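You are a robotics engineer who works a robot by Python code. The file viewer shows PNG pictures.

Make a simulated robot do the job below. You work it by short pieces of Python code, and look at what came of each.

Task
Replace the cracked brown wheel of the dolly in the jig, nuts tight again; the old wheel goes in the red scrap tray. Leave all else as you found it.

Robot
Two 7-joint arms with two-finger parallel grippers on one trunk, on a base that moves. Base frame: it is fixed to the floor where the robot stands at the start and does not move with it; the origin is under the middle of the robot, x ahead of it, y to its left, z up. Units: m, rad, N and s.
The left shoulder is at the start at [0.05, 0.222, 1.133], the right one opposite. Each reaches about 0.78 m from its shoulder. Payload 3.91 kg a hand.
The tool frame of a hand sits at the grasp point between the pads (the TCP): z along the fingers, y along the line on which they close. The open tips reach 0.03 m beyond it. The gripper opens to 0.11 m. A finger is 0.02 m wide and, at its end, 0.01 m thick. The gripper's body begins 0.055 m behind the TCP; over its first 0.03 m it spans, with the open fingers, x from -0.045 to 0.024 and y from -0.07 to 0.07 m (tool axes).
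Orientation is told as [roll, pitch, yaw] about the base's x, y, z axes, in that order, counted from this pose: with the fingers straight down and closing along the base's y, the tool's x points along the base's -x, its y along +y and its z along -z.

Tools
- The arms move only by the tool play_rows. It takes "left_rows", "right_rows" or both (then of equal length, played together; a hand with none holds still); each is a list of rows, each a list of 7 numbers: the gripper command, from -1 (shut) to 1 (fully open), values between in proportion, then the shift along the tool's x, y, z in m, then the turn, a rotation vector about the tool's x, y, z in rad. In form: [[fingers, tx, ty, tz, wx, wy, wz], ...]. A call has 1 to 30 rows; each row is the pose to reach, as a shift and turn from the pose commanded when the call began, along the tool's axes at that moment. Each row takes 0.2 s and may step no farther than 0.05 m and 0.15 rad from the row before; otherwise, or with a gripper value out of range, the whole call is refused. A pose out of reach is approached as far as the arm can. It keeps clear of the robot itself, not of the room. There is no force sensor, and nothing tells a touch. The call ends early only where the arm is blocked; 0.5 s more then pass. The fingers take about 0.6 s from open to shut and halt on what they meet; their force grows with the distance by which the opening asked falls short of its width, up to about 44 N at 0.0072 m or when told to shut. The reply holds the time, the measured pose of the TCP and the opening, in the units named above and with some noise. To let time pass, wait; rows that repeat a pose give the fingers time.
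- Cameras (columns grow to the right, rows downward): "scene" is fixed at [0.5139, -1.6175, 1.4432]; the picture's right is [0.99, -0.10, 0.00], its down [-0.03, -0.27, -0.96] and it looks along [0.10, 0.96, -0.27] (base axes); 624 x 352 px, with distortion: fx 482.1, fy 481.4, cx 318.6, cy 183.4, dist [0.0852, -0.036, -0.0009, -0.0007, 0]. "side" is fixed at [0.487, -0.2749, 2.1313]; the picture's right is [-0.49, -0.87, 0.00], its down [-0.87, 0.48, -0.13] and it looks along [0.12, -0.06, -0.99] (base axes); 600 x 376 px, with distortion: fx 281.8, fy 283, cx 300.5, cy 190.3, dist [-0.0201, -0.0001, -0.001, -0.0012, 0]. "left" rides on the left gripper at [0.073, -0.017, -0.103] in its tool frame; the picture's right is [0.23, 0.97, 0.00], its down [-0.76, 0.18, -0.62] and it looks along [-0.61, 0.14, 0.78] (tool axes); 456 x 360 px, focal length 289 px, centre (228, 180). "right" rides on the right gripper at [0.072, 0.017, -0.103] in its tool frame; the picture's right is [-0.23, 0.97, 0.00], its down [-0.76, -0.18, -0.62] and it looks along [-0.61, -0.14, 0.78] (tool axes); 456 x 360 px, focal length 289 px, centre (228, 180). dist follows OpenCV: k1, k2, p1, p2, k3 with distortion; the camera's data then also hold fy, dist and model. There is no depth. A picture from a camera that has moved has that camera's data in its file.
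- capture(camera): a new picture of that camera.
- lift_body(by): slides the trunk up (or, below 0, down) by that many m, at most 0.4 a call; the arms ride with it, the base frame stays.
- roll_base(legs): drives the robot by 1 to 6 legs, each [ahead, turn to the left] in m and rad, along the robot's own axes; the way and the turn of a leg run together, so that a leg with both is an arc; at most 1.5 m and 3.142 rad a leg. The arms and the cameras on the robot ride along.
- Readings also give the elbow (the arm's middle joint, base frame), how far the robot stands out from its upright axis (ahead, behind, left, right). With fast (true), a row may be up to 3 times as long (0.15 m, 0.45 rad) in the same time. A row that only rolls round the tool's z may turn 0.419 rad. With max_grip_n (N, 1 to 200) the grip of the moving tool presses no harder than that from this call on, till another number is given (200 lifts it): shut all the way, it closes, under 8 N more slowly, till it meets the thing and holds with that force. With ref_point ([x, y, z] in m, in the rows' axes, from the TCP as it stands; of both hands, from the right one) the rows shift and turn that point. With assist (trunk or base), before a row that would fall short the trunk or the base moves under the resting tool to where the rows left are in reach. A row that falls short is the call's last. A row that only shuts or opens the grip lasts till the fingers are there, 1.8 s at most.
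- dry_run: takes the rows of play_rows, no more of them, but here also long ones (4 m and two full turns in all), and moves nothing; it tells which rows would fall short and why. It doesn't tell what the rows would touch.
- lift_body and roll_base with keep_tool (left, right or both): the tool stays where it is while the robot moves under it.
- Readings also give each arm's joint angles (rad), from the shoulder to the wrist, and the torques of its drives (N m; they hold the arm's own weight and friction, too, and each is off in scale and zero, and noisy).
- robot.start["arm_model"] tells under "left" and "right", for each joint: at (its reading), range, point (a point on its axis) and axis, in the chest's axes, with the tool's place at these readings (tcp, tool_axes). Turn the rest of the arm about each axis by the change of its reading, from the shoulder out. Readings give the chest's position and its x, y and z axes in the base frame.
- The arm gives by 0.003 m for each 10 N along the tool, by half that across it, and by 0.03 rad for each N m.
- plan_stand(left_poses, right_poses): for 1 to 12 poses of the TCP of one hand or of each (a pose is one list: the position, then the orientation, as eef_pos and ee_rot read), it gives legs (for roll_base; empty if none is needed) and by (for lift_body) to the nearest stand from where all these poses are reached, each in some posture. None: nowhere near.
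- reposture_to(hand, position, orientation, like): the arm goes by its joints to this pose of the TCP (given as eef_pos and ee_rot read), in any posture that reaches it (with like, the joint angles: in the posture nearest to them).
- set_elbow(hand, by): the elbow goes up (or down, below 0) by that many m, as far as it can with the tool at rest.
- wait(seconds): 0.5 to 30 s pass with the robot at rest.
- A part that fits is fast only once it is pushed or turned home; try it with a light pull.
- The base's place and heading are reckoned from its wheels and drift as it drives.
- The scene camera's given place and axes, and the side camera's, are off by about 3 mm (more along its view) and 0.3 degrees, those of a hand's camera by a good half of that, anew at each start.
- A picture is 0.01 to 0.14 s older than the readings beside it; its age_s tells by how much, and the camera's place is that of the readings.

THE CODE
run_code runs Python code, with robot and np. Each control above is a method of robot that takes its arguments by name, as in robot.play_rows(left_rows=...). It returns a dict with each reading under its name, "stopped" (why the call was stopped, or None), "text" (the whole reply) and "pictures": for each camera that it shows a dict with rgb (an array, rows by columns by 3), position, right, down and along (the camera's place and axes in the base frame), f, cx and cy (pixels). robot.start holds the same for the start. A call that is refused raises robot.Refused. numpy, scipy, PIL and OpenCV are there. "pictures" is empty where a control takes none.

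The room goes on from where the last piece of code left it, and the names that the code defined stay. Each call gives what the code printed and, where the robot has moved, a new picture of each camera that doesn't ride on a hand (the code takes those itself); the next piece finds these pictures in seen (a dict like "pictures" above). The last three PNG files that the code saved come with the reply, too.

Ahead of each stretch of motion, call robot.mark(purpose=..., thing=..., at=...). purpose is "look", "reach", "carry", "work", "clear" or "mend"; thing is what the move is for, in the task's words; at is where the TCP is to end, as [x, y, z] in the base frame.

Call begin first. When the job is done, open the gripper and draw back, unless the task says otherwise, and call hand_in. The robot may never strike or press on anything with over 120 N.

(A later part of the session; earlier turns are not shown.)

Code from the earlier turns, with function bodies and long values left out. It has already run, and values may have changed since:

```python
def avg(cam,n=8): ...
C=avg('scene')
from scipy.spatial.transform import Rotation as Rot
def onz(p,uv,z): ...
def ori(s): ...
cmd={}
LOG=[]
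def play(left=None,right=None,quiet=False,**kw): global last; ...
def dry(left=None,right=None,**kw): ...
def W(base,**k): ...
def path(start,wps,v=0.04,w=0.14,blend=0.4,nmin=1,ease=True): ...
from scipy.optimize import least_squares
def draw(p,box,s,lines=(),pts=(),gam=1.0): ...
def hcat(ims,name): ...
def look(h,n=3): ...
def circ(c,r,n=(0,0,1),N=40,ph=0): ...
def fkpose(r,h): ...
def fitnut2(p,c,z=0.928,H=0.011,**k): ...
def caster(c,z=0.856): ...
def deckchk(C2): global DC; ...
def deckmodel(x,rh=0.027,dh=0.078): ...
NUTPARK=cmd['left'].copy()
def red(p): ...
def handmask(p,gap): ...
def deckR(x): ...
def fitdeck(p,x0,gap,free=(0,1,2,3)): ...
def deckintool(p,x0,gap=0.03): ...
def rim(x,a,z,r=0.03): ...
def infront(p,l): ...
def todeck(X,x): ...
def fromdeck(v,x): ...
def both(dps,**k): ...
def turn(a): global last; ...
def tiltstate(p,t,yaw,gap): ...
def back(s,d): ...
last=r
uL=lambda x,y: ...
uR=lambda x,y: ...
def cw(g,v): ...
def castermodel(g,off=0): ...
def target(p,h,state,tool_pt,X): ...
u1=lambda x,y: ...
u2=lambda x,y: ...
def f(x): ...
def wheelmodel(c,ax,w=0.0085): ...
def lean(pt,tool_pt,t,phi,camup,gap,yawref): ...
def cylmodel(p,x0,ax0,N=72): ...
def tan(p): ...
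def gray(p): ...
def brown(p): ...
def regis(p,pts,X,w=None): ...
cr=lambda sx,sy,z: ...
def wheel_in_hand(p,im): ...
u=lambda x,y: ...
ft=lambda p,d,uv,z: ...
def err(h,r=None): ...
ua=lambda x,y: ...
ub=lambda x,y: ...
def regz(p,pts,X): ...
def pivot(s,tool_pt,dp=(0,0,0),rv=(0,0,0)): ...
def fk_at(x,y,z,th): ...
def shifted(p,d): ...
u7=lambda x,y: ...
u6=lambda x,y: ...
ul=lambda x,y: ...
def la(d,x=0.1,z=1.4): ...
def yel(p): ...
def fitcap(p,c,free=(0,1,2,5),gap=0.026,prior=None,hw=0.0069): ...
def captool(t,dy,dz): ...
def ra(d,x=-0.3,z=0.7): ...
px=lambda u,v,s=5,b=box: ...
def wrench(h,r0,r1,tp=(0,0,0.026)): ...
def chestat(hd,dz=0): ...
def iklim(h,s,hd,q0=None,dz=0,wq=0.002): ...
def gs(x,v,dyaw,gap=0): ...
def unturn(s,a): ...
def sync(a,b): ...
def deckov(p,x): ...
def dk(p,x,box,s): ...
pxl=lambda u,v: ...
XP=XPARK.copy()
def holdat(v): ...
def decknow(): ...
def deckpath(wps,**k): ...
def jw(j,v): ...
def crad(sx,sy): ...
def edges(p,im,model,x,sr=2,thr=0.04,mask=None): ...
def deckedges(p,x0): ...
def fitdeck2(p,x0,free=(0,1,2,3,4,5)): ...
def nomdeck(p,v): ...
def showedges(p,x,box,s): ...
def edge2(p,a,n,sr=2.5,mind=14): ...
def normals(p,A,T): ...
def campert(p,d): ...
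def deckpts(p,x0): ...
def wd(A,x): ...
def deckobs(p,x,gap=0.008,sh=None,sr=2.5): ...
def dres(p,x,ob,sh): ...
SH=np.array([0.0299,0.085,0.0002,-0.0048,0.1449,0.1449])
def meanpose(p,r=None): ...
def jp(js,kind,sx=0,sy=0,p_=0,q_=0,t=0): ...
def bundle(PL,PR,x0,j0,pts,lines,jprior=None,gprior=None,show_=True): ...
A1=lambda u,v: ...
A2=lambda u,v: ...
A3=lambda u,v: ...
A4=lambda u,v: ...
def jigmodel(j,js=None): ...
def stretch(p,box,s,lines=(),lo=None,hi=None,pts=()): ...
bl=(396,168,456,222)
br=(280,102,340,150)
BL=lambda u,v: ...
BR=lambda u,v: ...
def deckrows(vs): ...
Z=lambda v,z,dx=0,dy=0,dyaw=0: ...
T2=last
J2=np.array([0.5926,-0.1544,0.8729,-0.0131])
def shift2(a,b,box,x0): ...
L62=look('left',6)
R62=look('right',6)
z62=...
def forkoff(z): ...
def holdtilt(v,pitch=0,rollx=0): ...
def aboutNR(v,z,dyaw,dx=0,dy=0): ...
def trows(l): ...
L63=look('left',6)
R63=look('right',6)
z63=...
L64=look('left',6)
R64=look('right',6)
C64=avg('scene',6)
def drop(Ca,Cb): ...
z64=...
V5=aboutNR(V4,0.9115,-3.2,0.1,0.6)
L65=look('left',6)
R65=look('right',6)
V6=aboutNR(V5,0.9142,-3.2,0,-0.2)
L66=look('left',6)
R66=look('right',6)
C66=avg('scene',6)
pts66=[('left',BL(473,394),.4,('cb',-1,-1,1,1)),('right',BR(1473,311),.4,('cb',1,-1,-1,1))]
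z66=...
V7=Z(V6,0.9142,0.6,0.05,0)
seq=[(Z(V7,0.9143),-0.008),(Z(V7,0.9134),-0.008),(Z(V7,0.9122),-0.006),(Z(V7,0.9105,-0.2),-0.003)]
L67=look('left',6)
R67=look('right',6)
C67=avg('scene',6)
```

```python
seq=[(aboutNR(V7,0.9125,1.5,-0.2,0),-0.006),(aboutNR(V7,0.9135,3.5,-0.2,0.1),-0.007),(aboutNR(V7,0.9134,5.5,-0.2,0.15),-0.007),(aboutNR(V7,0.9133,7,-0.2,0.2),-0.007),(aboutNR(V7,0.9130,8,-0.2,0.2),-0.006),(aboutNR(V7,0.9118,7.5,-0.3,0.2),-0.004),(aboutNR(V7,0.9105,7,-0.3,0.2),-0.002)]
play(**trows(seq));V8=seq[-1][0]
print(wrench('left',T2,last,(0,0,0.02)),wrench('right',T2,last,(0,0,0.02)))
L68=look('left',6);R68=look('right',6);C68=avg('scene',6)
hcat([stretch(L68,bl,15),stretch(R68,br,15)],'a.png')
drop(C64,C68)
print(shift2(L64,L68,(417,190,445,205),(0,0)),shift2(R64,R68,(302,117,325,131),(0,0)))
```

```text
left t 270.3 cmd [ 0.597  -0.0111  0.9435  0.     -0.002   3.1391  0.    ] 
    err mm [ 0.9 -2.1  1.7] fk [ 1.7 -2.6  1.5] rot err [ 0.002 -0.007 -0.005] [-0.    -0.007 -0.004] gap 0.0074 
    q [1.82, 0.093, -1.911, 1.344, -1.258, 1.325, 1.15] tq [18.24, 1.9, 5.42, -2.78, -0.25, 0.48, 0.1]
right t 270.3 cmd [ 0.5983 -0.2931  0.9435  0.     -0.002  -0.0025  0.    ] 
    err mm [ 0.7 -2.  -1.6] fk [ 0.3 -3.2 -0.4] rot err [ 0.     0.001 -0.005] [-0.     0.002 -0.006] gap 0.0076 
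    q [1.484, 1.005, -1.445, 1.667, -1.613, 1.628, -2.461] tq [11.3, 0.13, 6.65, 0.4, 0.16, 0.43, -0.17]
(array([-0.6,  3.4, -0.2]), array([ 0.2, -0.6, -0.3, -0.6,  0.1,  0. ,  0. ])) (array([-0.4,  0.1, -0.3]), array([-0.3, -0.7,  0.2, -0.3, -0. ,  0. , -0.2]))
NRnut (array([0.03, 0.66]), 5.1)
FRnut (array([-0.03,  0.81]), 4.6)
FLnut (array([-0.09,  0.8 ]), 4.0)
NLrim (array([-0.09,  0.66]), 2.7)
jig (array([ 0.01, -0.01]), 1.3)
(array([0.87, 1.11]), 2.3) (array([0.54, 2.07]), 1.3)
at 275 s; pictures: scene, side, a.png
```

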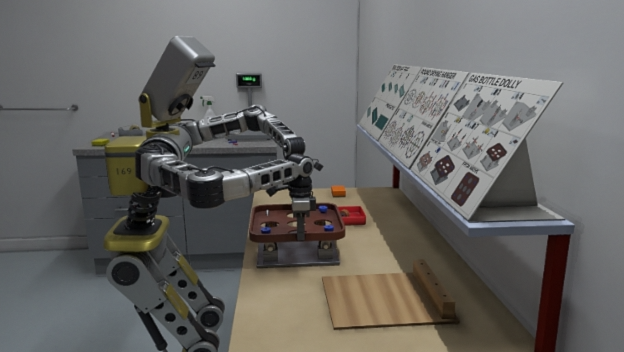

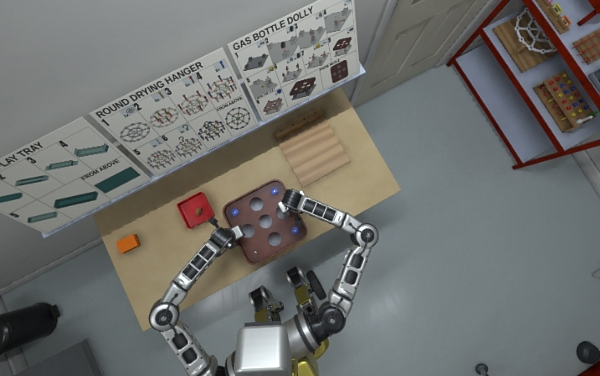

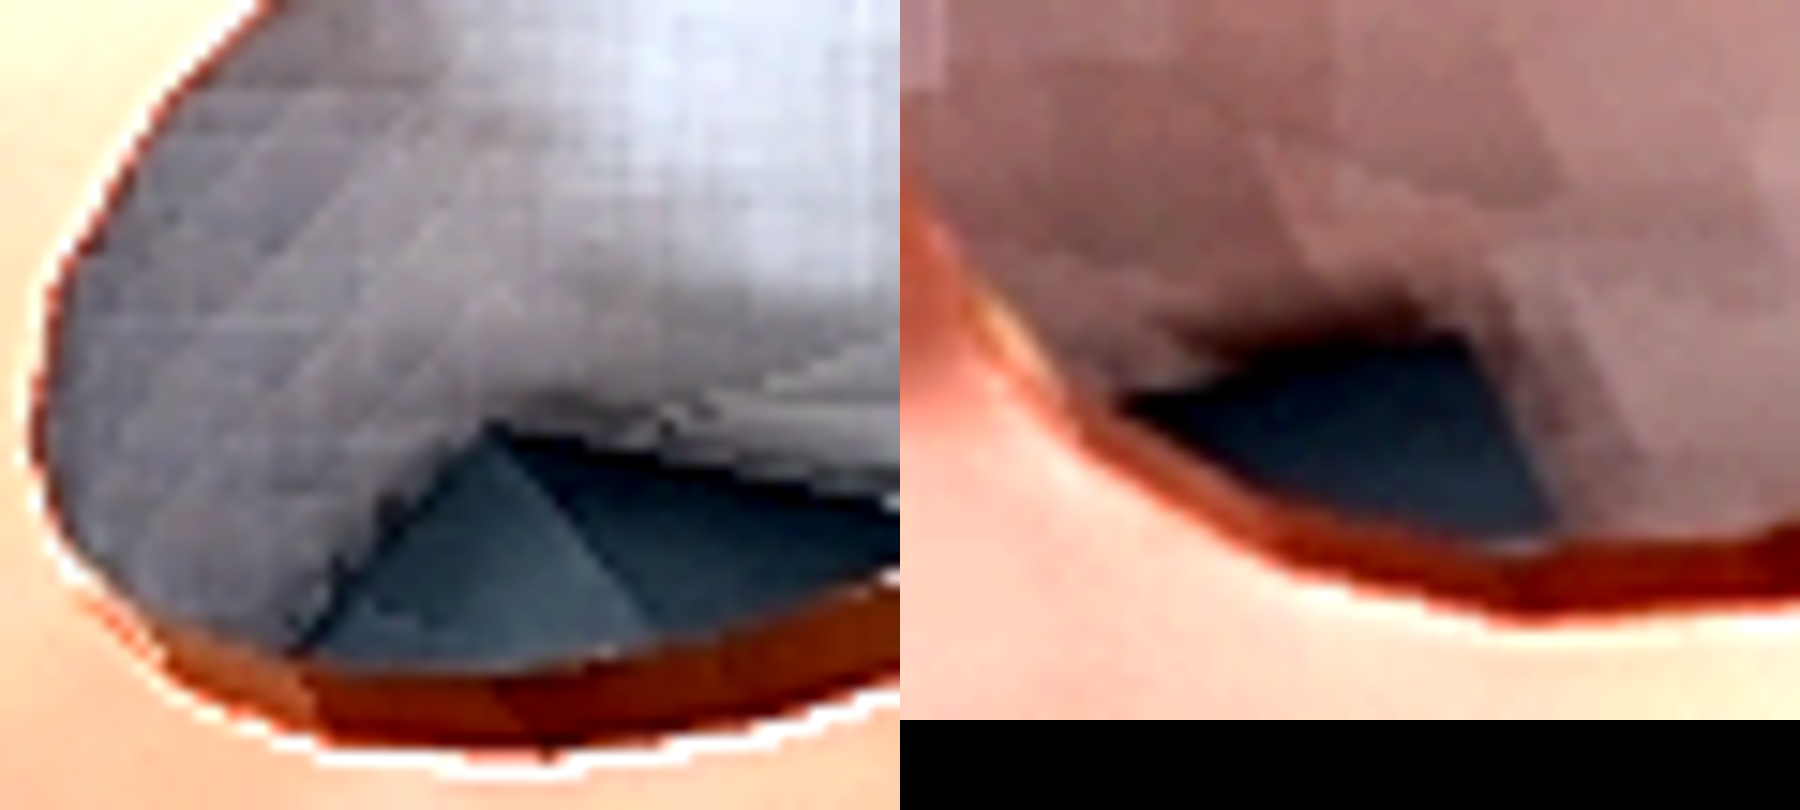

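```python
robot.mark(purpose='carry',thing='dolly deck',at=holdat(Z(V8,0.9068))['left'][:3].tolist())
seq=[(Z(V8,0.909),-0.001),(Z(V8,0.9076),0),(Z(V8,0.9068),0)]
play(**trows(seq))
print(wrench('left',T2,last,(0,0,0.02)),wrench('right',T2,last,(0,0,0.02)))
L69=look('left',4);R69=look('right',4);C69=avg('scene',6)
drop(C68,C69)
for nm,b,x0 in [('NRnut',(258,225,274,235),(0,-.6)),('FRnut',(321,223,336,233),(0,-.6)),('NRfork',(262,243,278,249),(0,-.6)),('FRfork',(317,242,333,248),(0,-.6)),('FLnut',(317,205,330,215),(0,-.6)),('jig',(255,260,345,272),(0,-.6))]: print(nm,shift2(C,C69,b,x0))
hcat([draw(C,(240,195,355,275),8,gam=0.7),draw(C69,(240,195,355,275),8,gam=0.7)],'a.png')
```

```text
left t 275.7 cmd [ 0.5971 -0.0111  0.9398  0.      0.      3.1391  0.    ] 
    err mm [ 2.  -2.4  3.7] fk [ 2.  -2.5  2.9] rot err [ 0.002 -0.008 -0.003] [ 0.001 -0.006 -0.003] gap 0.0074 
    q [1.815, 0.091, -1.913, 1.339, -1.258, 1.325, 1.148] tq [16.35, 1.32, 4.46, -2.04, -0.21, 0.58, 0.08]
right t 275.7 cmd [ 0.5984 -0.2931  0.9398  0.      0.     -0.0025  0.    ] 
    err mm [-0.1 -2.   1.3] fk [ 0.6 -3.1  1.7] rot err [ 0.002  0.001 -0.003] [ 0.     0.003 -0.005] gap 0.0076 
    q [1.48, 1.002, -1.445, 1.662, -1.613, 1.627, -2.464] tq [9.68, 0.32, 5.46, 0.12, 0.0, 0.21, -0.2]
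(array([-1.2,  3.5, -4.2]), array([ 0.1, -0.9, -0.1, -0.4,  0. ,  0. ,  0. ])) (array([ 0.9,  0. , -4.9]), array([-0.3, -0.4,  0.2, -0.3,  0. ,  0. , -0.2]))
NRnut (array([-0.02,  0.33]), 3.3)
FRnut (array([0.03, 0.36]), 5.1)
FLnut (array([-0.03,  0.25]), 2.8)
NLrim (array([-0.  ,  0.18]), 1.8)
jig (array([ 0.02, -0.  ]), 1.0)
NRnut (array([-0.46, -0.59]), 7.5)
FRnut (array([-0.49, -0.73]), 4.8)
NRfork (array([-0.51, -0.59]), 3.8)
FRfork (array([-0.3 , -0.69]), 5.5)
FLnut (array([-0.59, -0.6 ]), 3.6)
jig (array([-0.45, -0.66]), 12.9)
at 276 s; pictures: scene, side, a.png
```

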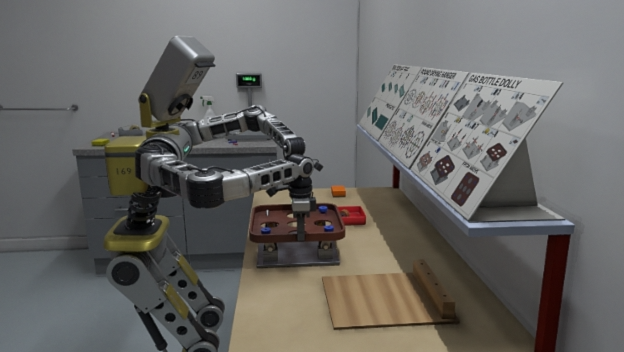

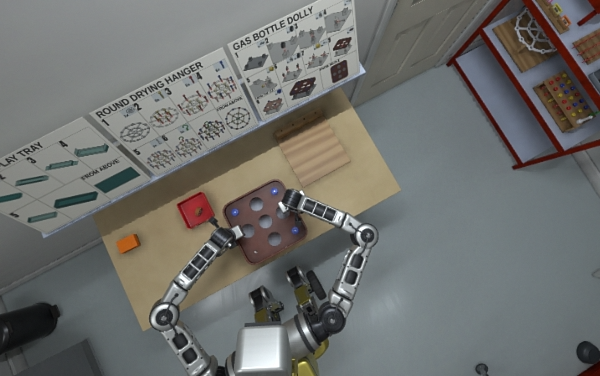

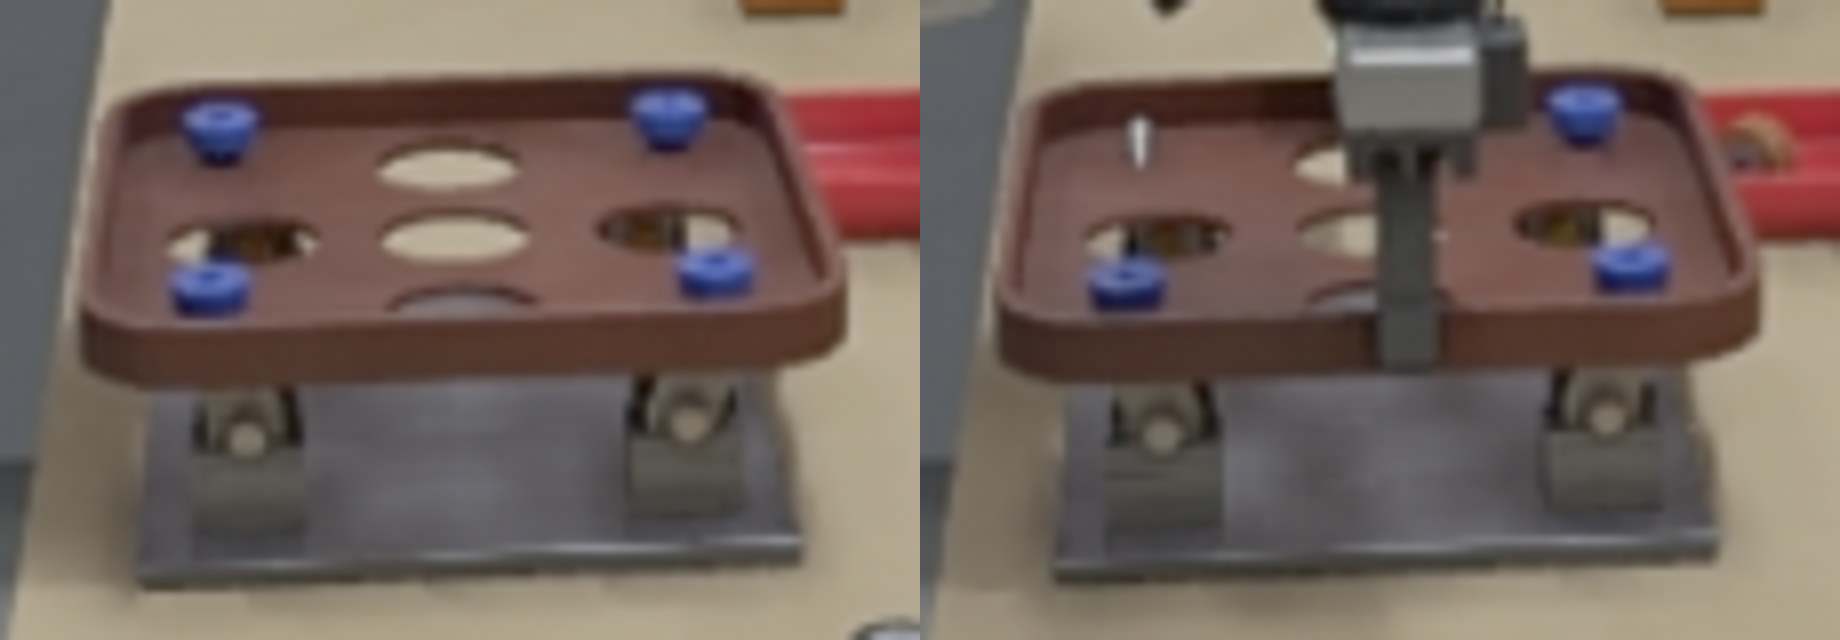

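```python
for i,(c,r) in enumerate(LOG[:26]):
    print(i,r['t'],c['left'].round(4),'err',np.round((fkpose(r,'left')[0]-c['left'][:3])*1e3,1),'gap',r['left_finger_gap'],'j7',r['left_joint angles'][6],r['left_joint torques'][6],'| R',c['right'][:3].round(3))
print(NUTPARK)
```

```text
0 8.0 [ 0.4965 -0.0675  0.985   0.001  -0.001  -0.96    0.044 ] err [-1.7  0.9 -2.7] gap 0.0441 j7 -2.541 -0.03 | R [ 0.473 -0.313  1.111]
1 9.2 [ 0.498  -0.067   0.9435  0.001  -0.001  -0.96    0.042 ] err [ 1.2  1.9 -1. ] gap 0.0424 j7 -2.546 -0.11 | R [ 0.473 -0.313  1.111]
2 10.2 [ 0.498  -0.067   0.9435  0.001  -0.001  -0.96    0.    ] err [ 1.6  1.9 -0.4] gap 0.0282 j7 -2.546 -0.07 | R [ 0.473 -0.313  1.111]
3 11.8 [ 0.498  -0.067   0.9435  0.001  -0.001   0.61    0.    ] err [1.8 1.  0.8] gap 0.0282 j7 -0.991 -0.07 | R [ 0.473 -0.313  1.111]
4 13.3 [ 0.498  -0.067   0.9455  0.001  -0.001   2.41    0.    ] err [ 1.1  1.  -0. ] gap 0.0282 j7 0.778 -0.16 | R [ 0.473 -0.313  1.111]
5 15.1 [ 0.498  -0.067   0.9485  0.001  -0.001   4.51    0.    ] err [ 2.1 -0.4  1.2] gap 0.0282 j7 2.78 -0.17 | R [ 0.473 -0.313  1.111]
6 20.1 [ 0.498  -0.067   0.9448  0.001  -0.001  -1.1449  0.039 ] err [ 0.7  1.  -0.4] gap 0.0392 j7 -2.735 -0.1 | R [ 0.473 -0.313  1.111]
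7 22.6 [ 0.498  -0.067   0.9473  0.001  -0.001   1.6551  0.    ] err [2.5 0.8 0.2] gap 0.027 j7 0.049 -0.05 | R [ 0.473 -0.313  1.111]
8 24.5 [ 0.498  -0.067   0.9488  0.001  -0.001   4.51    0.    ] err [ 2.4  1.4 -0.1] gap 0.027 j7 2.779 -0.11 | R [ 0.473 -0.313  1.111]
9 31.5 [ 0.498  -0.067   0.9485  0.001  -0.001   1.6551  0.    ] err [ 2.3 -0.2 -0.9] gap 0.0269 j7 0.045 -0.09 | R [ 0.473 -0.313  1.111]
10 33.4 [ 0.498  -0.067   0.9495  0.001  -0.001   4.51    0.    ] err [ 1.1 -0.7 -0.1] gap 0.0269 j7 2.794 -0.09 | R [ 0.473 -0.313  1.111]
11 38.2 [ 0.498  -0.067   0.9464  0.001  -0.001  -1.1449  0.039 ] err [ 1.5 -0.1  0.7] gap 0.039 j7 -2.74 -0.16 | R [ 0.473 -0.313  1.111]
12 42.0 [ 0.498  -0.067   0.9503  0.001  -0.001   4.51    0.    ] err [ 1.5  1.1 -1.9] gap 0.0279 j7 2.798 -0.11 | R [ 0.473 -0.313  1.111]
13 46.6 [ 0.498  -0.067   0.9475  0.001  -0.001  -1.1449  0.039 ] err [ 1.3  1.1 -0.2] gap 0.039 j7 -2.738 -0.11 | R [ 0.473 -0.313  1.111]
14 50.4 [ 0.498  -0.067   0.9513  0.001  -0.001   4.51    0.    ] err [1.1 1.  0.1] gap 0.0286 j7 2.803 -0.18 | R [ 0.473 -0.313  1.111]
15 53.6 [ 0.655  0.075  0.875  0.001 -0.001  4.1    0.   ] err [ 1.4  1.1 -1. ] gap 0.0284 j7 1.84 -0.2 | R [ 0.473 -0.313  1.111]
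16 54.4 [ 0.655   0.075   0.8555  0.001  -0.001   4.1     0.    ] err [ 1.1 -0.  -0.6] gap 0.0284 j7 1.838 -0.13 | R [ 0.473 -0.313  1.111]
17 55.0 [ 0.655   0.075   0.8555  0.001  -0.001   4.1     0.046 ] err [ 1.5  1.1 -0.6] gap 0.0454 j7 1.829 -0.13 | R [ 0.473 -0.313  1.111]
18 57.8 [ 0.591  -0.121   0.972   0.001  -0.001   3.1266  0.052 ] err [1.9 2.1 0.4] gap 0.0519 j7 1.126 -0.05 | R [ 0.473 -0.313  1.111]
19 59.1 [ 0.5925 -0.1215  0.919   0.001  -0.001   3.1196  0.052 ] err [1.6 2.4 1.3] gap 0.0519 j7 1.126 -0.09 | R [ 0.473 -0.313  1.111]
20 59.6 [ 0.5925 -0.1215  0.919   0.001  -0.001   3.1196  0.    ] err [1.  2.1 1.1] gap 0.0305 j7 1.126 -0.14 | R [ 0.473 -0.313  1.111]
21 60.6 [ 0.5925 -0.1215  0.934   0.001  -0.001   3.1196  0.    ] err [-0.5 -1.7 -6.1] gap 0.0306 j7 1.119 -0.17 | R [ 0.473 -0.313  1.111]
22 72.6 [ 0.5925 -0.1195  0.954  -0.046  -0.009   3.1196  0.    ] err [ 0.4 -3.9 -6.7] gap 0.0307 j7 1.131 -0.14 | R [ 0.473 -0.313  1.111]
23 76.9 [ 0.5925 -0.1195  0.954  -0.046  -0.009   3.1196  0.    ] err [ 1.5 -3.3 -5.4] gap 0.0309 j7 1.126 -0.09 | R [ 0.597 -0.317  0.98 ]
24 79.3 [ 0.5925 -0.1195  0.954  -0.046  -0.009   3.1196  0.    ] err [ 1.4 -3.1 -5.2] gap 0.0309 j7 1.127 0.03 | R [ 0.596 -0.31   0.94 ]
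25 81.2 [ 0.5925 -0.1215  0.962   0.      0.      3.1196  0.    ] err [ 1.5  1.  -2.1] gap 0.0308 j7 1.105 0.05 | R [ 0.594 -0.305  0.976]
[ 0.655   0.075   0.8555  0.001  -0.001   4.1     0.    ]
at 276 s; pictures: none, as the robot has not moved
```

```python
c=cmd['left'];o_=W(c,gap=0.028)
NUP=np.array([0.654,0.077,0.885,0,0,4.1+np.pi/5,0.044])
st=path(o_,[W(o_,dz=0.04),W(NUP,x=0.635,y=0.06,z=0.975,yaw=3.9,gap=0.036),NUP],v=0.035,w=0.145,blend=0.45)
print(len(st),dry(left=st))
for s in st:print(s[[0,1,2,5,6]].round(3),end=' ')
robot.mark(purpose='clear',thing='dolly deck',at=W(o_,dz=0.04)[:3].tolist())
play(left=[o_],quiet=True)
robot.mark(purpose='reach',thing='blue nut',at=[0.655,0.077,0.8555])
play(left=st)
L70=look('left',4)
xn=fitnut2(L70,[0.655,0.077],0.839);print(xn,L70['P']-cmd['left'][:3])
x_=xn[0]
dec=lambda x,z:[[x[0]+0.015*np.cos(x[3]+k*np.pi/5),x[1]+0.015*np.sin(x[3]+k*np.pi/5),z] for k in range(11)]
hcat([draw(L70,(150,30,330,210),5,lines=[dec(x_,x_[2])],gam=0.7),draw(L70,(0,0,456,360),2,gam=0.8)],'a.png')
```

```text
14 every row is in reach
[ 0.597 -0.011  0.959  3.139  0.028] [ 0.601 -0.003  0.979  3.226  0.029] [0.608 0.01  0.978 3.361 0.03 ] [0.615 0.022 0.978 3.495 0.032] [0.621 0.034 0.976 3.63  0.033] [0.627 0.045 0.973 3.765 0.035] [0.633 0.054 0.966 3.9   0.036] [0.637 0.06  0.957 4.034 0.037] [0.641 0.065 0.945 4.169 0.039] [0.644 0.068 0.931 4.304 0.04 ] [0.647 0.071 0.916 4.439 0.041] [0.65  0.074 0.902 4.573 0.043] [0.653 0.076 0.89  4.681 0.044] [0.654 0.077 0.885 4.728 0.044] left t 279.7 cmd [0.654  0.077  0.885  0.     0.     4.7283 0.044 ] 
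    err mm [ 2.7 -0.5  0.6] fk [ 2.7 -0.9  1.6] rot err [ 0.004 -0.005  0.001] [ 0.004 -0.005  0.001] gap 0.0435 
    q [1.784, 0.183, -2.143, 1.199, -1.159, 1.173, 2.445] tq [18.78, -0.19, 4.88, -1.53, 0.11, -0.01, -0.16]
(array([0.6552, 0.0784, 0.8382, 0.2853]), np.float64(0.15), 76) [ 0.0015 -0.0015  0.0006]
at 280 s; pictures: scene, side, a.png
```

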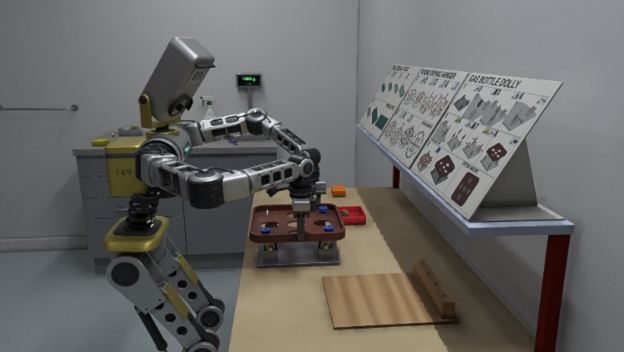

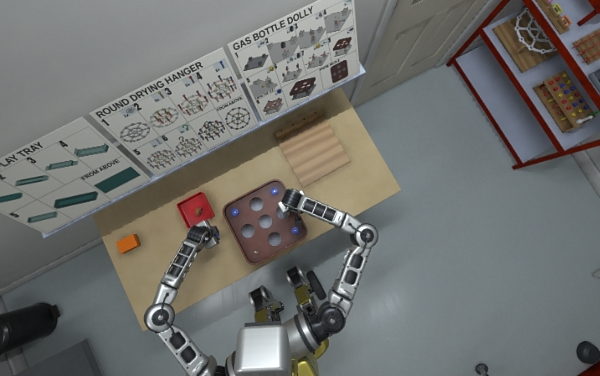

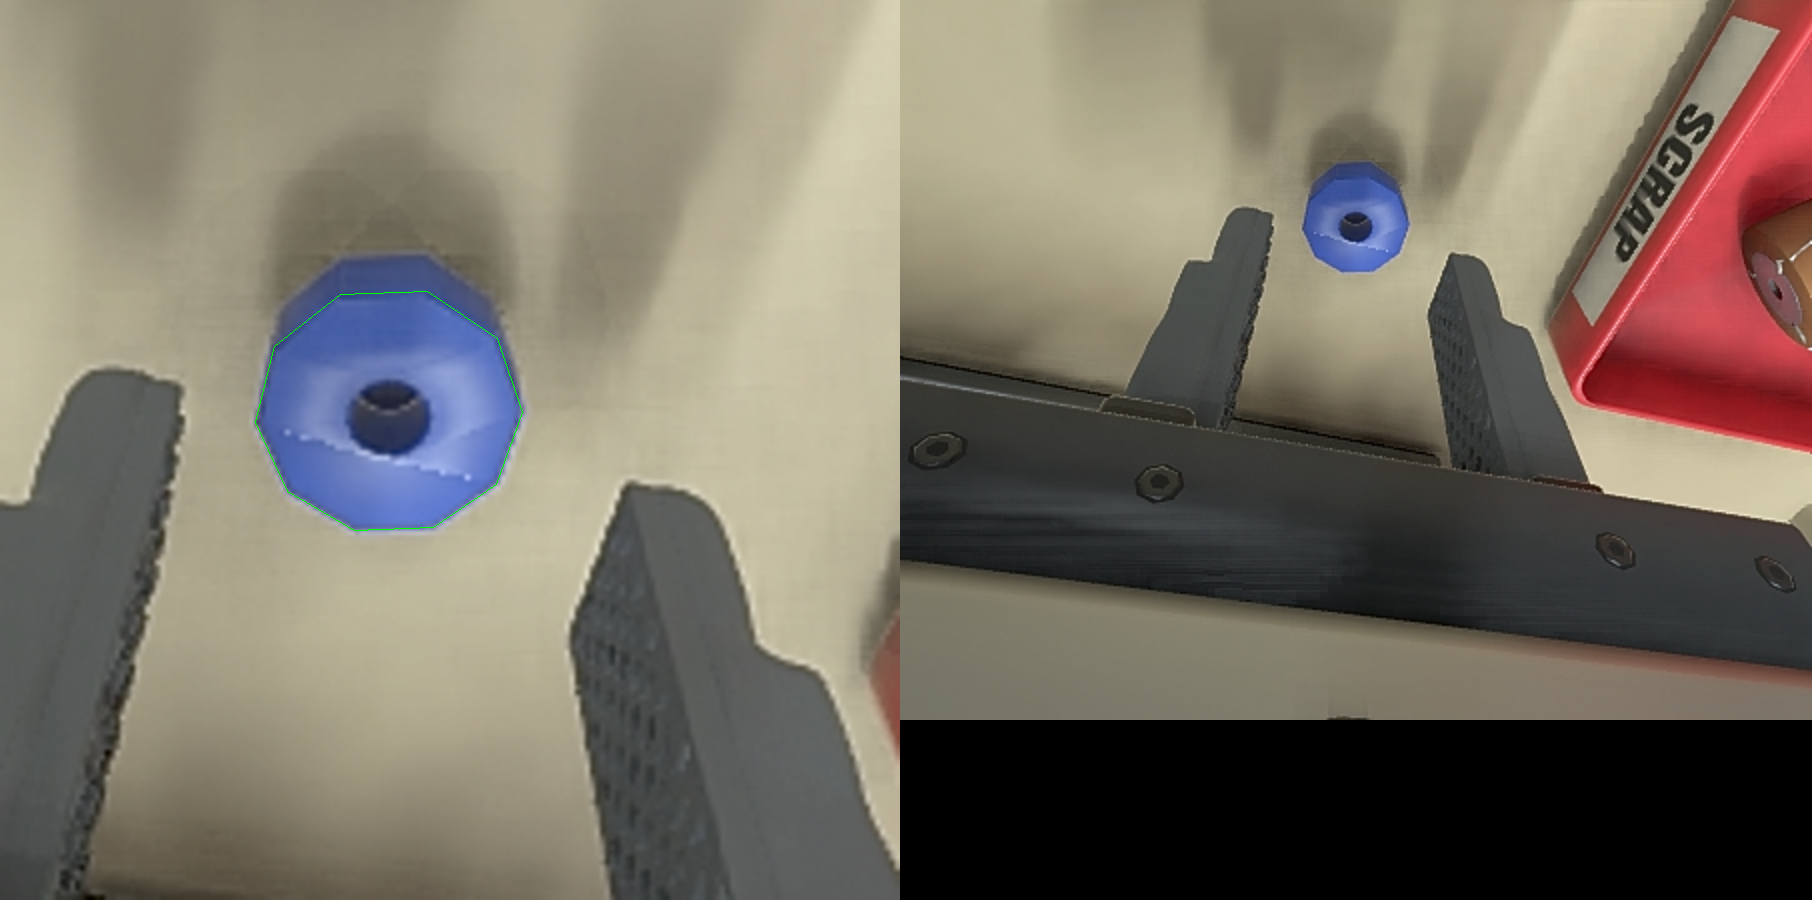

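```python
NG=np.array([0.6538,0.0796,0.8535,0,0,4.683,0.04])
robot.mark(purpose='reach',thing='blue nut',at=NG[:3].tolist())
play(left=path(cmd['left'],[NG],v=0.015)+[W(NG,gap=0)])
L71=look('left',4)
xn=fitnut2(L71,L71['P'][:2],L71['P'][2]-0.0155);print(xn,L71['R'].T@(xn[0][:3]-L71['P']))
x_=xn[0]
hcat([draw(L71,(150,60,330,240),5,lines=[dec(x_,x_[2])],gam=0.7)],'a.png')
```

```text
left t 281.4 cmd [0.6538 0.0796 0.8535 0.     0.     4.683  0.    ] 
    err mm [ 2.2 -1.3  2.2] fk [ 3.8 -0.3  2.9] rot err [ 0.004 -0.003  0.002] [ 0.005 -0.004  0.002] gap 0.027 
    q [1.723, 0.175, -2.159, 1.171, -1.189, 1.131, 2.395] tq [17.96, -0.97, 4.82, -1.72, 0.13, -0.01, -0.09]
(array([0.6552, 0.0776, 0.8384, 0.3139]), np.float64(0.41), 85) [-0.      0.0001  0.0176]
at 281 s; pictures: scene, side, a.png
```

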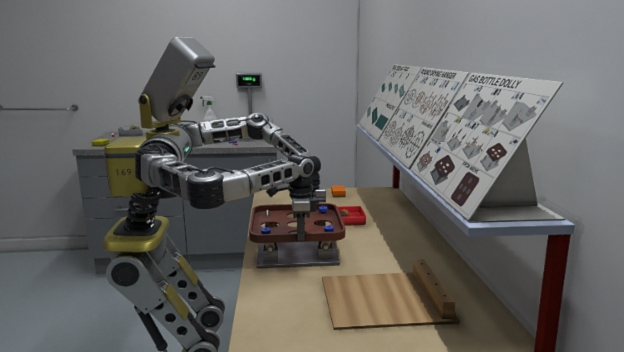

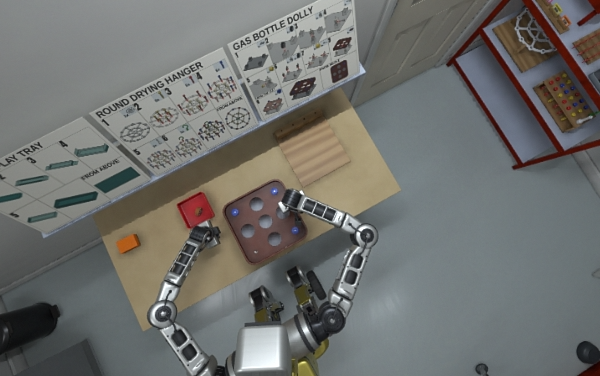

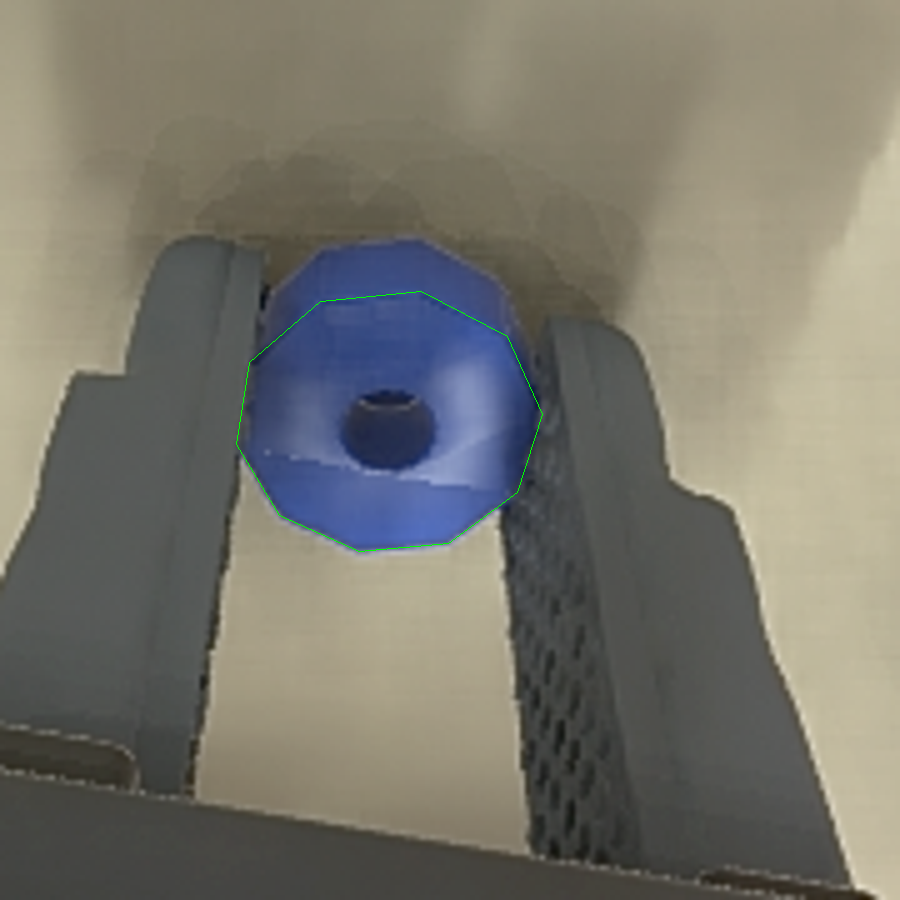

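```python
c=cmd['left']
SU=np.array([0.4975,-0.0580,0.996,0,0,4.51,0])
st=path(c,[W(c,z=0.985,dx=-0.012,dy=-0.008),W(SU,z=1.002,dx=0.02,dy=0.018),SU],v=0.035,blend=0.45)
for s in st:print(s[[0,1,2,5]].round(3),end=' ')
print(dry(left=st))
robot.mark(purpose='carry',thing='blue nut',at=[0.4986,-0.0584,0.951])
play(left=st)
L72=look('left',6)
x0=XP.copy();x0[:6]=[0.5925,-0.1540,0.9082,-0.01,0,0]
stud=fromdeck([-0.095,0.095,0],x0)
hcat([draw(L72,(170,50,310,190),7,lines=[circ(stud,0.0045),circ(stud+[0,0,0.016],0.0036)],gam=0.7),draw(L72,(0,0,456,360),2,gam=0.8,lines=deckmodel(x0,0.03,0.085)+[rim(x0,0.145,0.02),rim(x0,0.137,0.02)])],'a.png')
print(L72['P']-cmd['left'][:3])
```

```text
[0.652 0.078 0.872 4.683] [0.649 0.077 0.904 4.683] [0.646 0.074 0.936 4.683] [0.637 0.066 0.965 4.673] [0.618 0.05  0.984 4.649] [0.595 0.03  0.991 4.618] [0.571 0.008 0.995 4.585] [ 0.548 -0.013  0.998  4.552] [ 0.524 -0.034  1.001  4.52 ] [ 0.506 -0.051  0.998  4.51 ] [ 0.498 -0.058  0.996  4.51 ] every row is in reach
left t 284.1 cmd [ 0.4975 -0.058   0.996   0.      0.      4.51    0.    ] 
    err mm [ 0.8 -1.5  0.8] fk [ 1.4 -0.7  1.2] rot err [ 0.005 -0.001  0.   ] [ 0.004 -0.003 -0.001] gap 0.0268 
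    q [2.105, -0.003, -1.943, 1.613, -1.021, 1.232, 2.77] tq [13.52, 2.41, 5.1, -2.21, 0.14, -0.04, -0.12]
[-0.0002 -0.0025  0.0004]
at 284 s; pictures: scene, side, a.png
```

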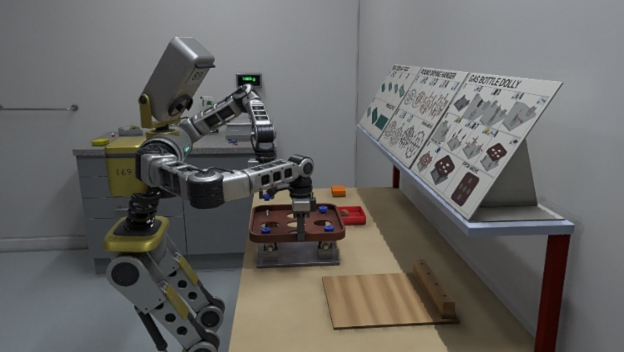

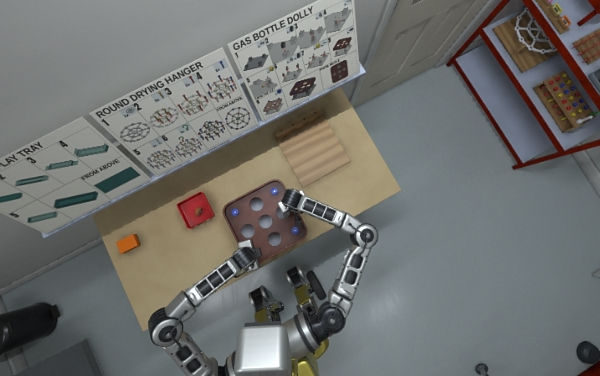

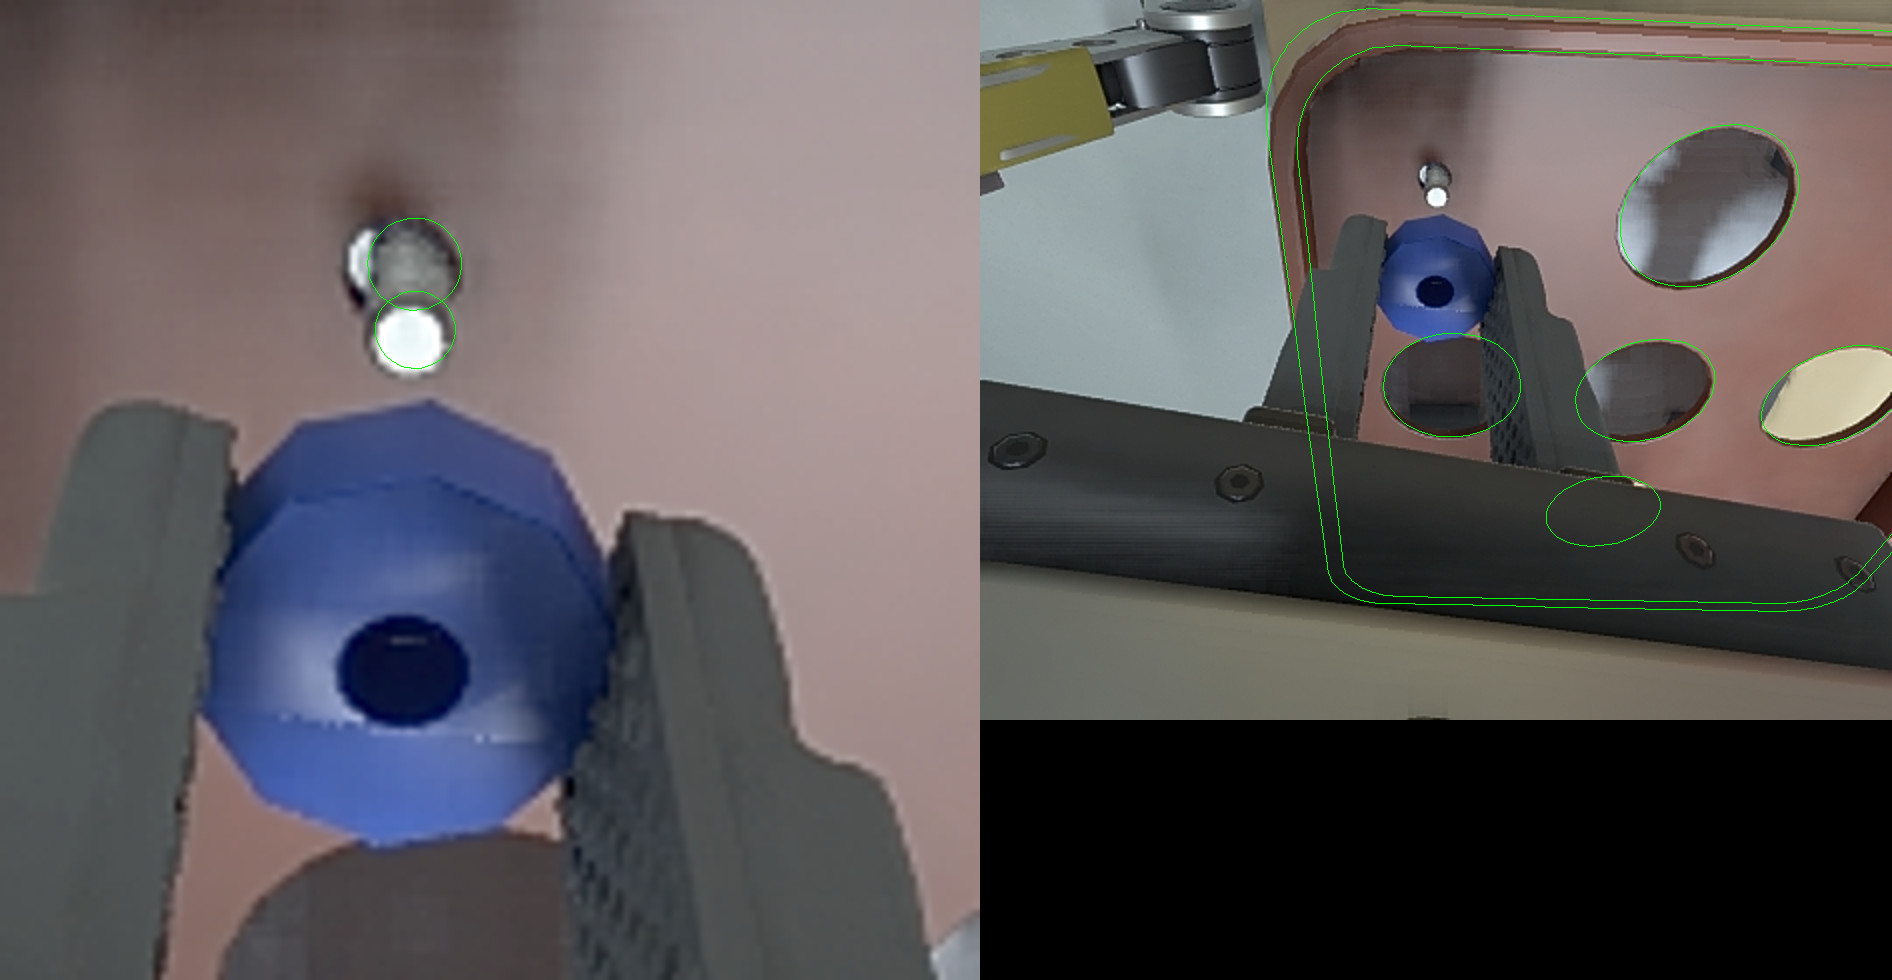

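```python
xd=x0.copy()
for sr in(3,2):
    ob=deckobs(L72,xd,0.027,SH,sr)
    so=least_squares(lambda v:dres(L72,np.r_[v,0,0],ob,SH),xd[:4],loss='soft_l1',f_scale=0.3,x_scale=[1e-3]*3+[1e-2]);xd[:4]=so.x
print(xd[:4],len(ob['idx']),np.median(abs(so.fun)))
uv=px(409,340,7,(170,50))
ST=onz(L72,uv,xd[2]+0.0163);print(ST,todeck(ST,xd), onz(L72,px(402,266,7,(170,50)),xd[2]))
xn=fitnut2(L72,L72['P'][:2],L72['P'][2]-0.0176);NT=L72['R'].T@(xn[0][:3]-L72['P']);print(xn,NT)
print(target(L72,'left',cmd['left'],[NT[0],NT[1],0.0376],ST))
print(Rot.from_matrix(L72['R']@ori(cmd['left']).T).as_rotvec())
hcat([draw(L72,(170,50,310,190),7,lines=[dec(xn[0],xn[0][2]),circ(ST,0.004),circ(ST-[0,0,0.0163],0.004),circ(fromdeck([-0.095,0.095,0],xd),0.005)],gam=0.7)],'a.png')
```

```text
[ 0.5912 -0.1548  0.9082 -0.0112] 188 0.16474850230423782
[ 0.4979 -0.0589  0.9245] [-0.0944  0.0949  0.0163] [ 0.4973 -0.0582  0.9082]
(array([ 0.4975, -0.061 ,  0.9779,  0.1731]), np.float64(0.66), 92) [-0.0006  0.0003  0.0185]
[ 0.4979 -0.0557  0.9616  0.      0.      4.51    0.    ]
[ 0.0053 -0.0031 -0.0014]
at 284 s; pictures: a.png
```

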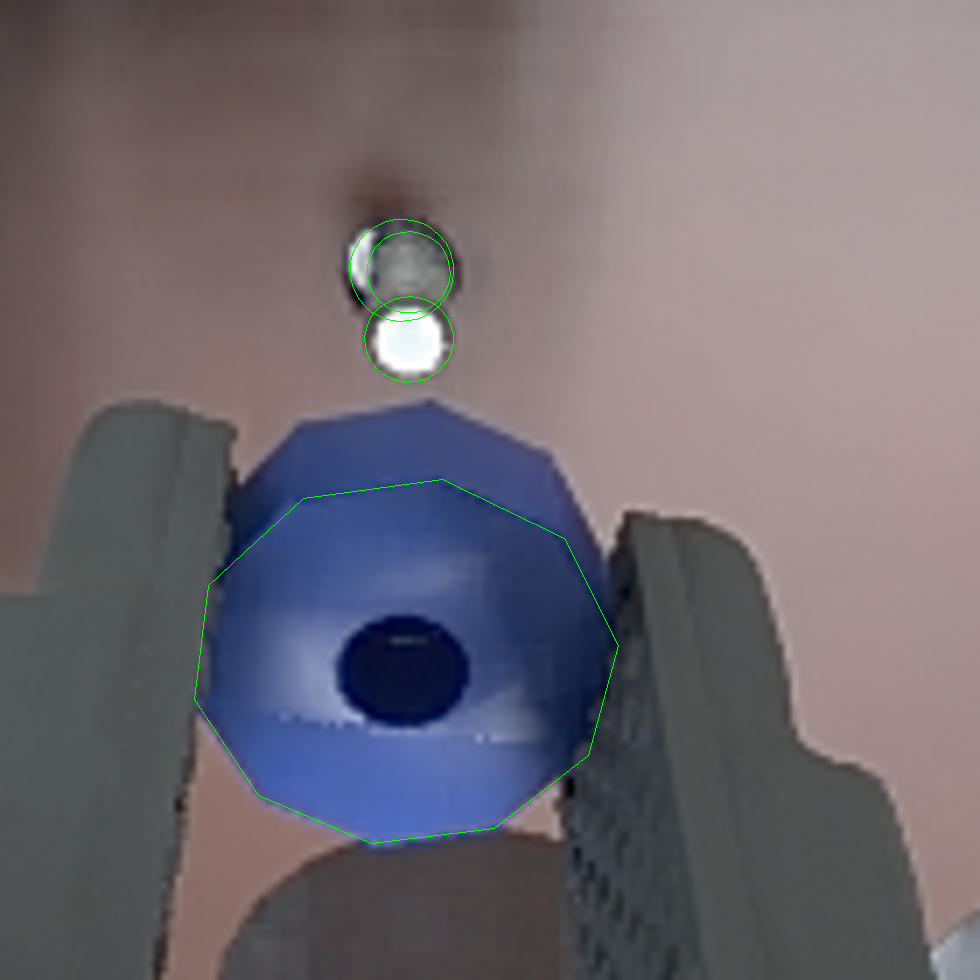

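```python
SD=todeck(ST,xd)
S1=np.array([0.4979,-0.0571,0.9635,0,0,4.51,0])
play(left=path(cmd['left'],[S1],v=0.014))
def nutoff(p,xd):
    xd=xd.copy()
    for sr in(4,2):
        ob=deckobs(p,xd,0.027,SH,sr);keep=np.array([ (i//72)!=2 for i in ob['idx']])
        for k in('idx','Q','n'):ob[k]=ob[k][keep]
        so=least_squares(lambda v:np.r_[dres(p,np.r_[v,0,0],ob,SH),(v[3]+0.0105)*150],xd[:4],loss='soft_l1',f_scale=0.3,x_scale=[1e-3]*3+[1e-2]);xd[:4]=so.x
    nb=p['P']+p['R']@[0,0.0001,0.0376]
    print('deck',xd[:4],len(ob['idx']),np.median(abs(so.fun)).round(2),'nut bottom - stud top',((todeck(nb,xd)-SD)*1e3).round(1));return xd
L73=look('left',6);x73=nutoff(L73,xd)
hcat([draw(L73,(0,0,456,360),3,gam=0.8,lines=deckmodel(x73,0.03,0.085)+[rim(x73,0.145,0.02),rim(x73,0.137,0.02)])],'a.png')
```

```text
left t 285.3 cmd [ 0.4979 -0.0571  0.9635  0.      0.      4.51    0.    ] 
    err mm [ 1.9 -2.  -0.3] fk [ 1.7 -1.5  1.8] rot err [ 0.003 -0.003  0.   ] [ 0.003 -0.004  0.   ] gap 0.0268 
    q [2.056, -0.021, -1.99, 1.627, -1.07, 1.168, 2.793] tq [14.23, 2.42, 4.8, -2.09, 0.06, -0.1, -0.07]
deck [ 0.5904 -0.1552  0.9083 -0.0134] 160 0.21 nut bottom - stud top [ 0.2 -1.8  1.9]
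at 285 s; pictures: scene, side, a.png
```

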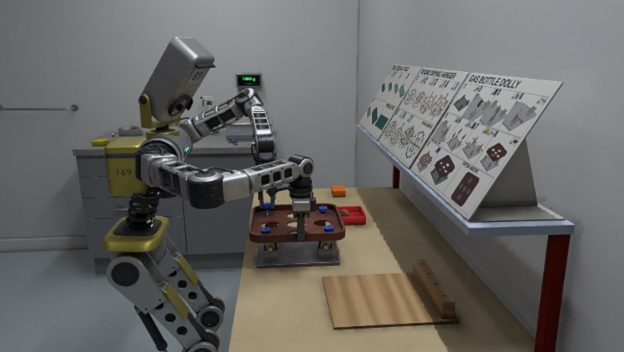

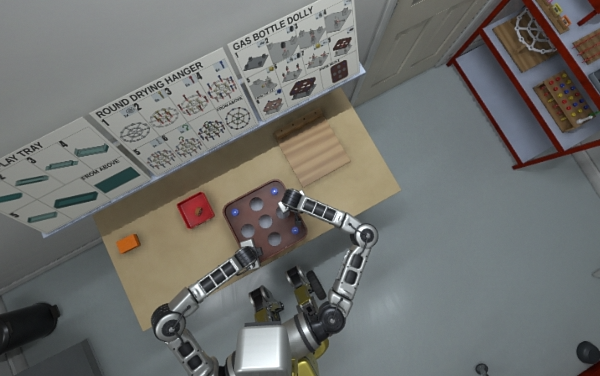

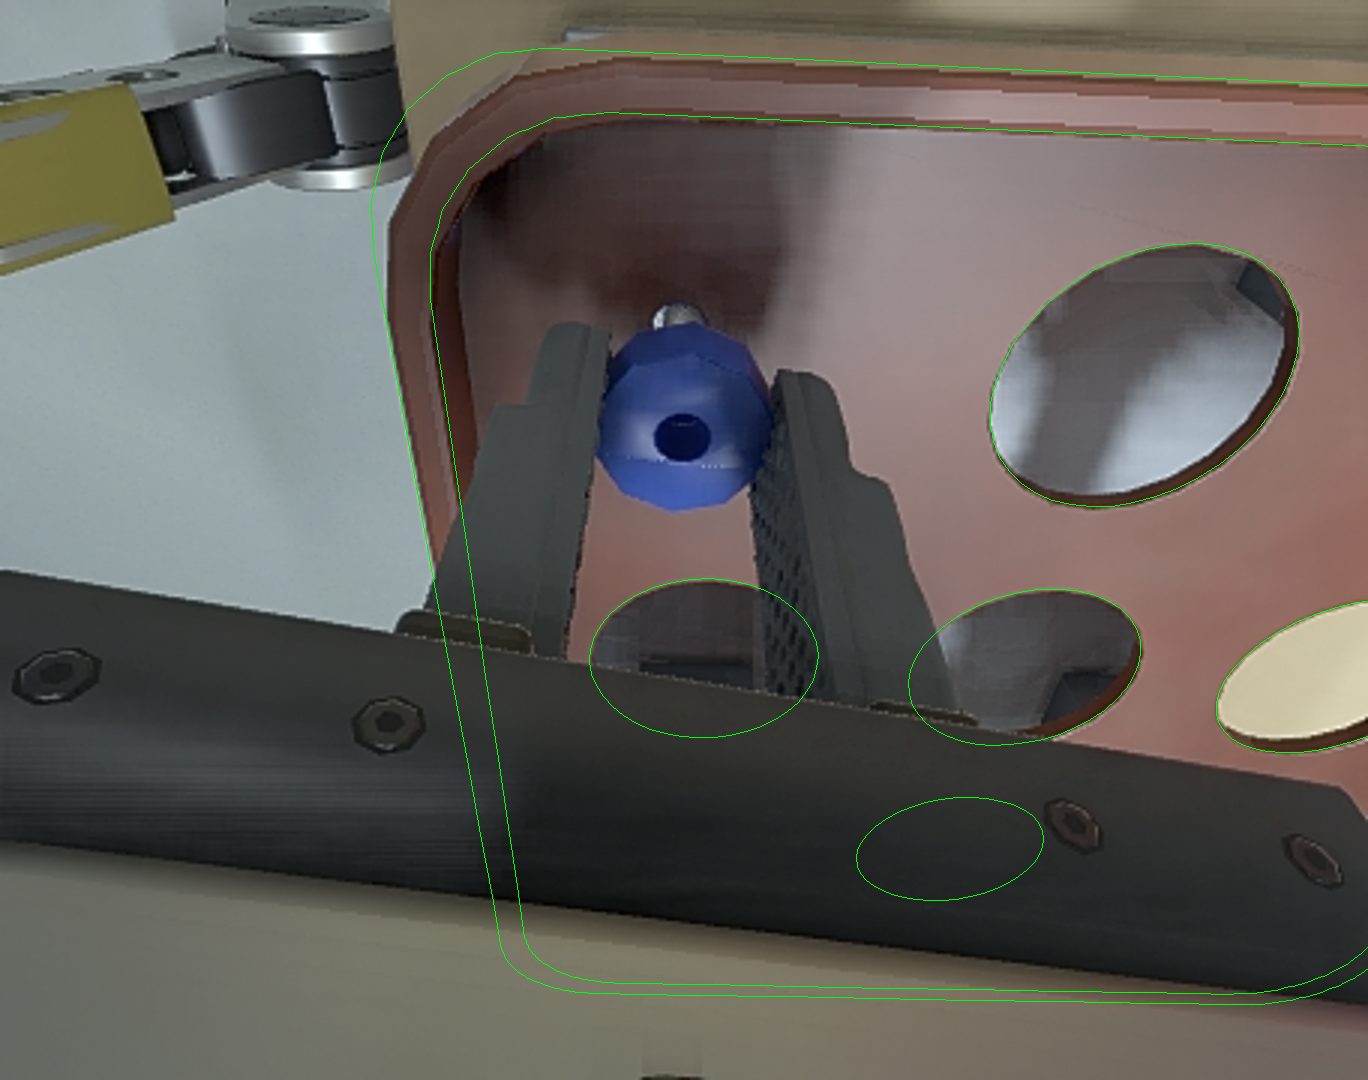

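```python
T3=last
S2=W(S1,dx=-0.0002,dy=0.0014)
play(left=[W(S2,z=0.9632),W(S2,z=0.9605),W(S2,z=0.957)])
print(wrench('left',T3,last,(0,0,0.035)))
L74=look('left',6);x74=nutoff(L74,xd)
hcat([draw(L73,(170,70,300,200),7,gam=0.7),draw(L74,(170,70,300,200),7,gam=0.7)],'a.png')
```

```text
left t 286.0 cmd [ 0.4977 -0.0557  0.957   0.      0.      4.51    0.    ] 
    err mm [ 0.1 -1.5  4.9] fk [ 1.6 -1.2  4.7] rot err [ 0.001 -0.003  0.   ] [ 0.001 -0.004  0.001] gap 0.0268 
    q [2.051, -0.017, -1.997, 1.635, -1.077, 1.157, 2.796] tq [10.87, 0.0, 2.64, -1.6, -0.04, -0.33, -0.09]
(array([  0.7,  -1.2, -10.3]), array([-0.2, -1. ,  0.1, -0.5,  0. ,  0.1, -0. ]))
deck [ 0.5912 -0.1541  0.9093 -0.0131] 160 0.23 nut bottom - stud top [ 0.3  0.5 -1.9]
at 286 s; pictures: scene, side, a.png
```

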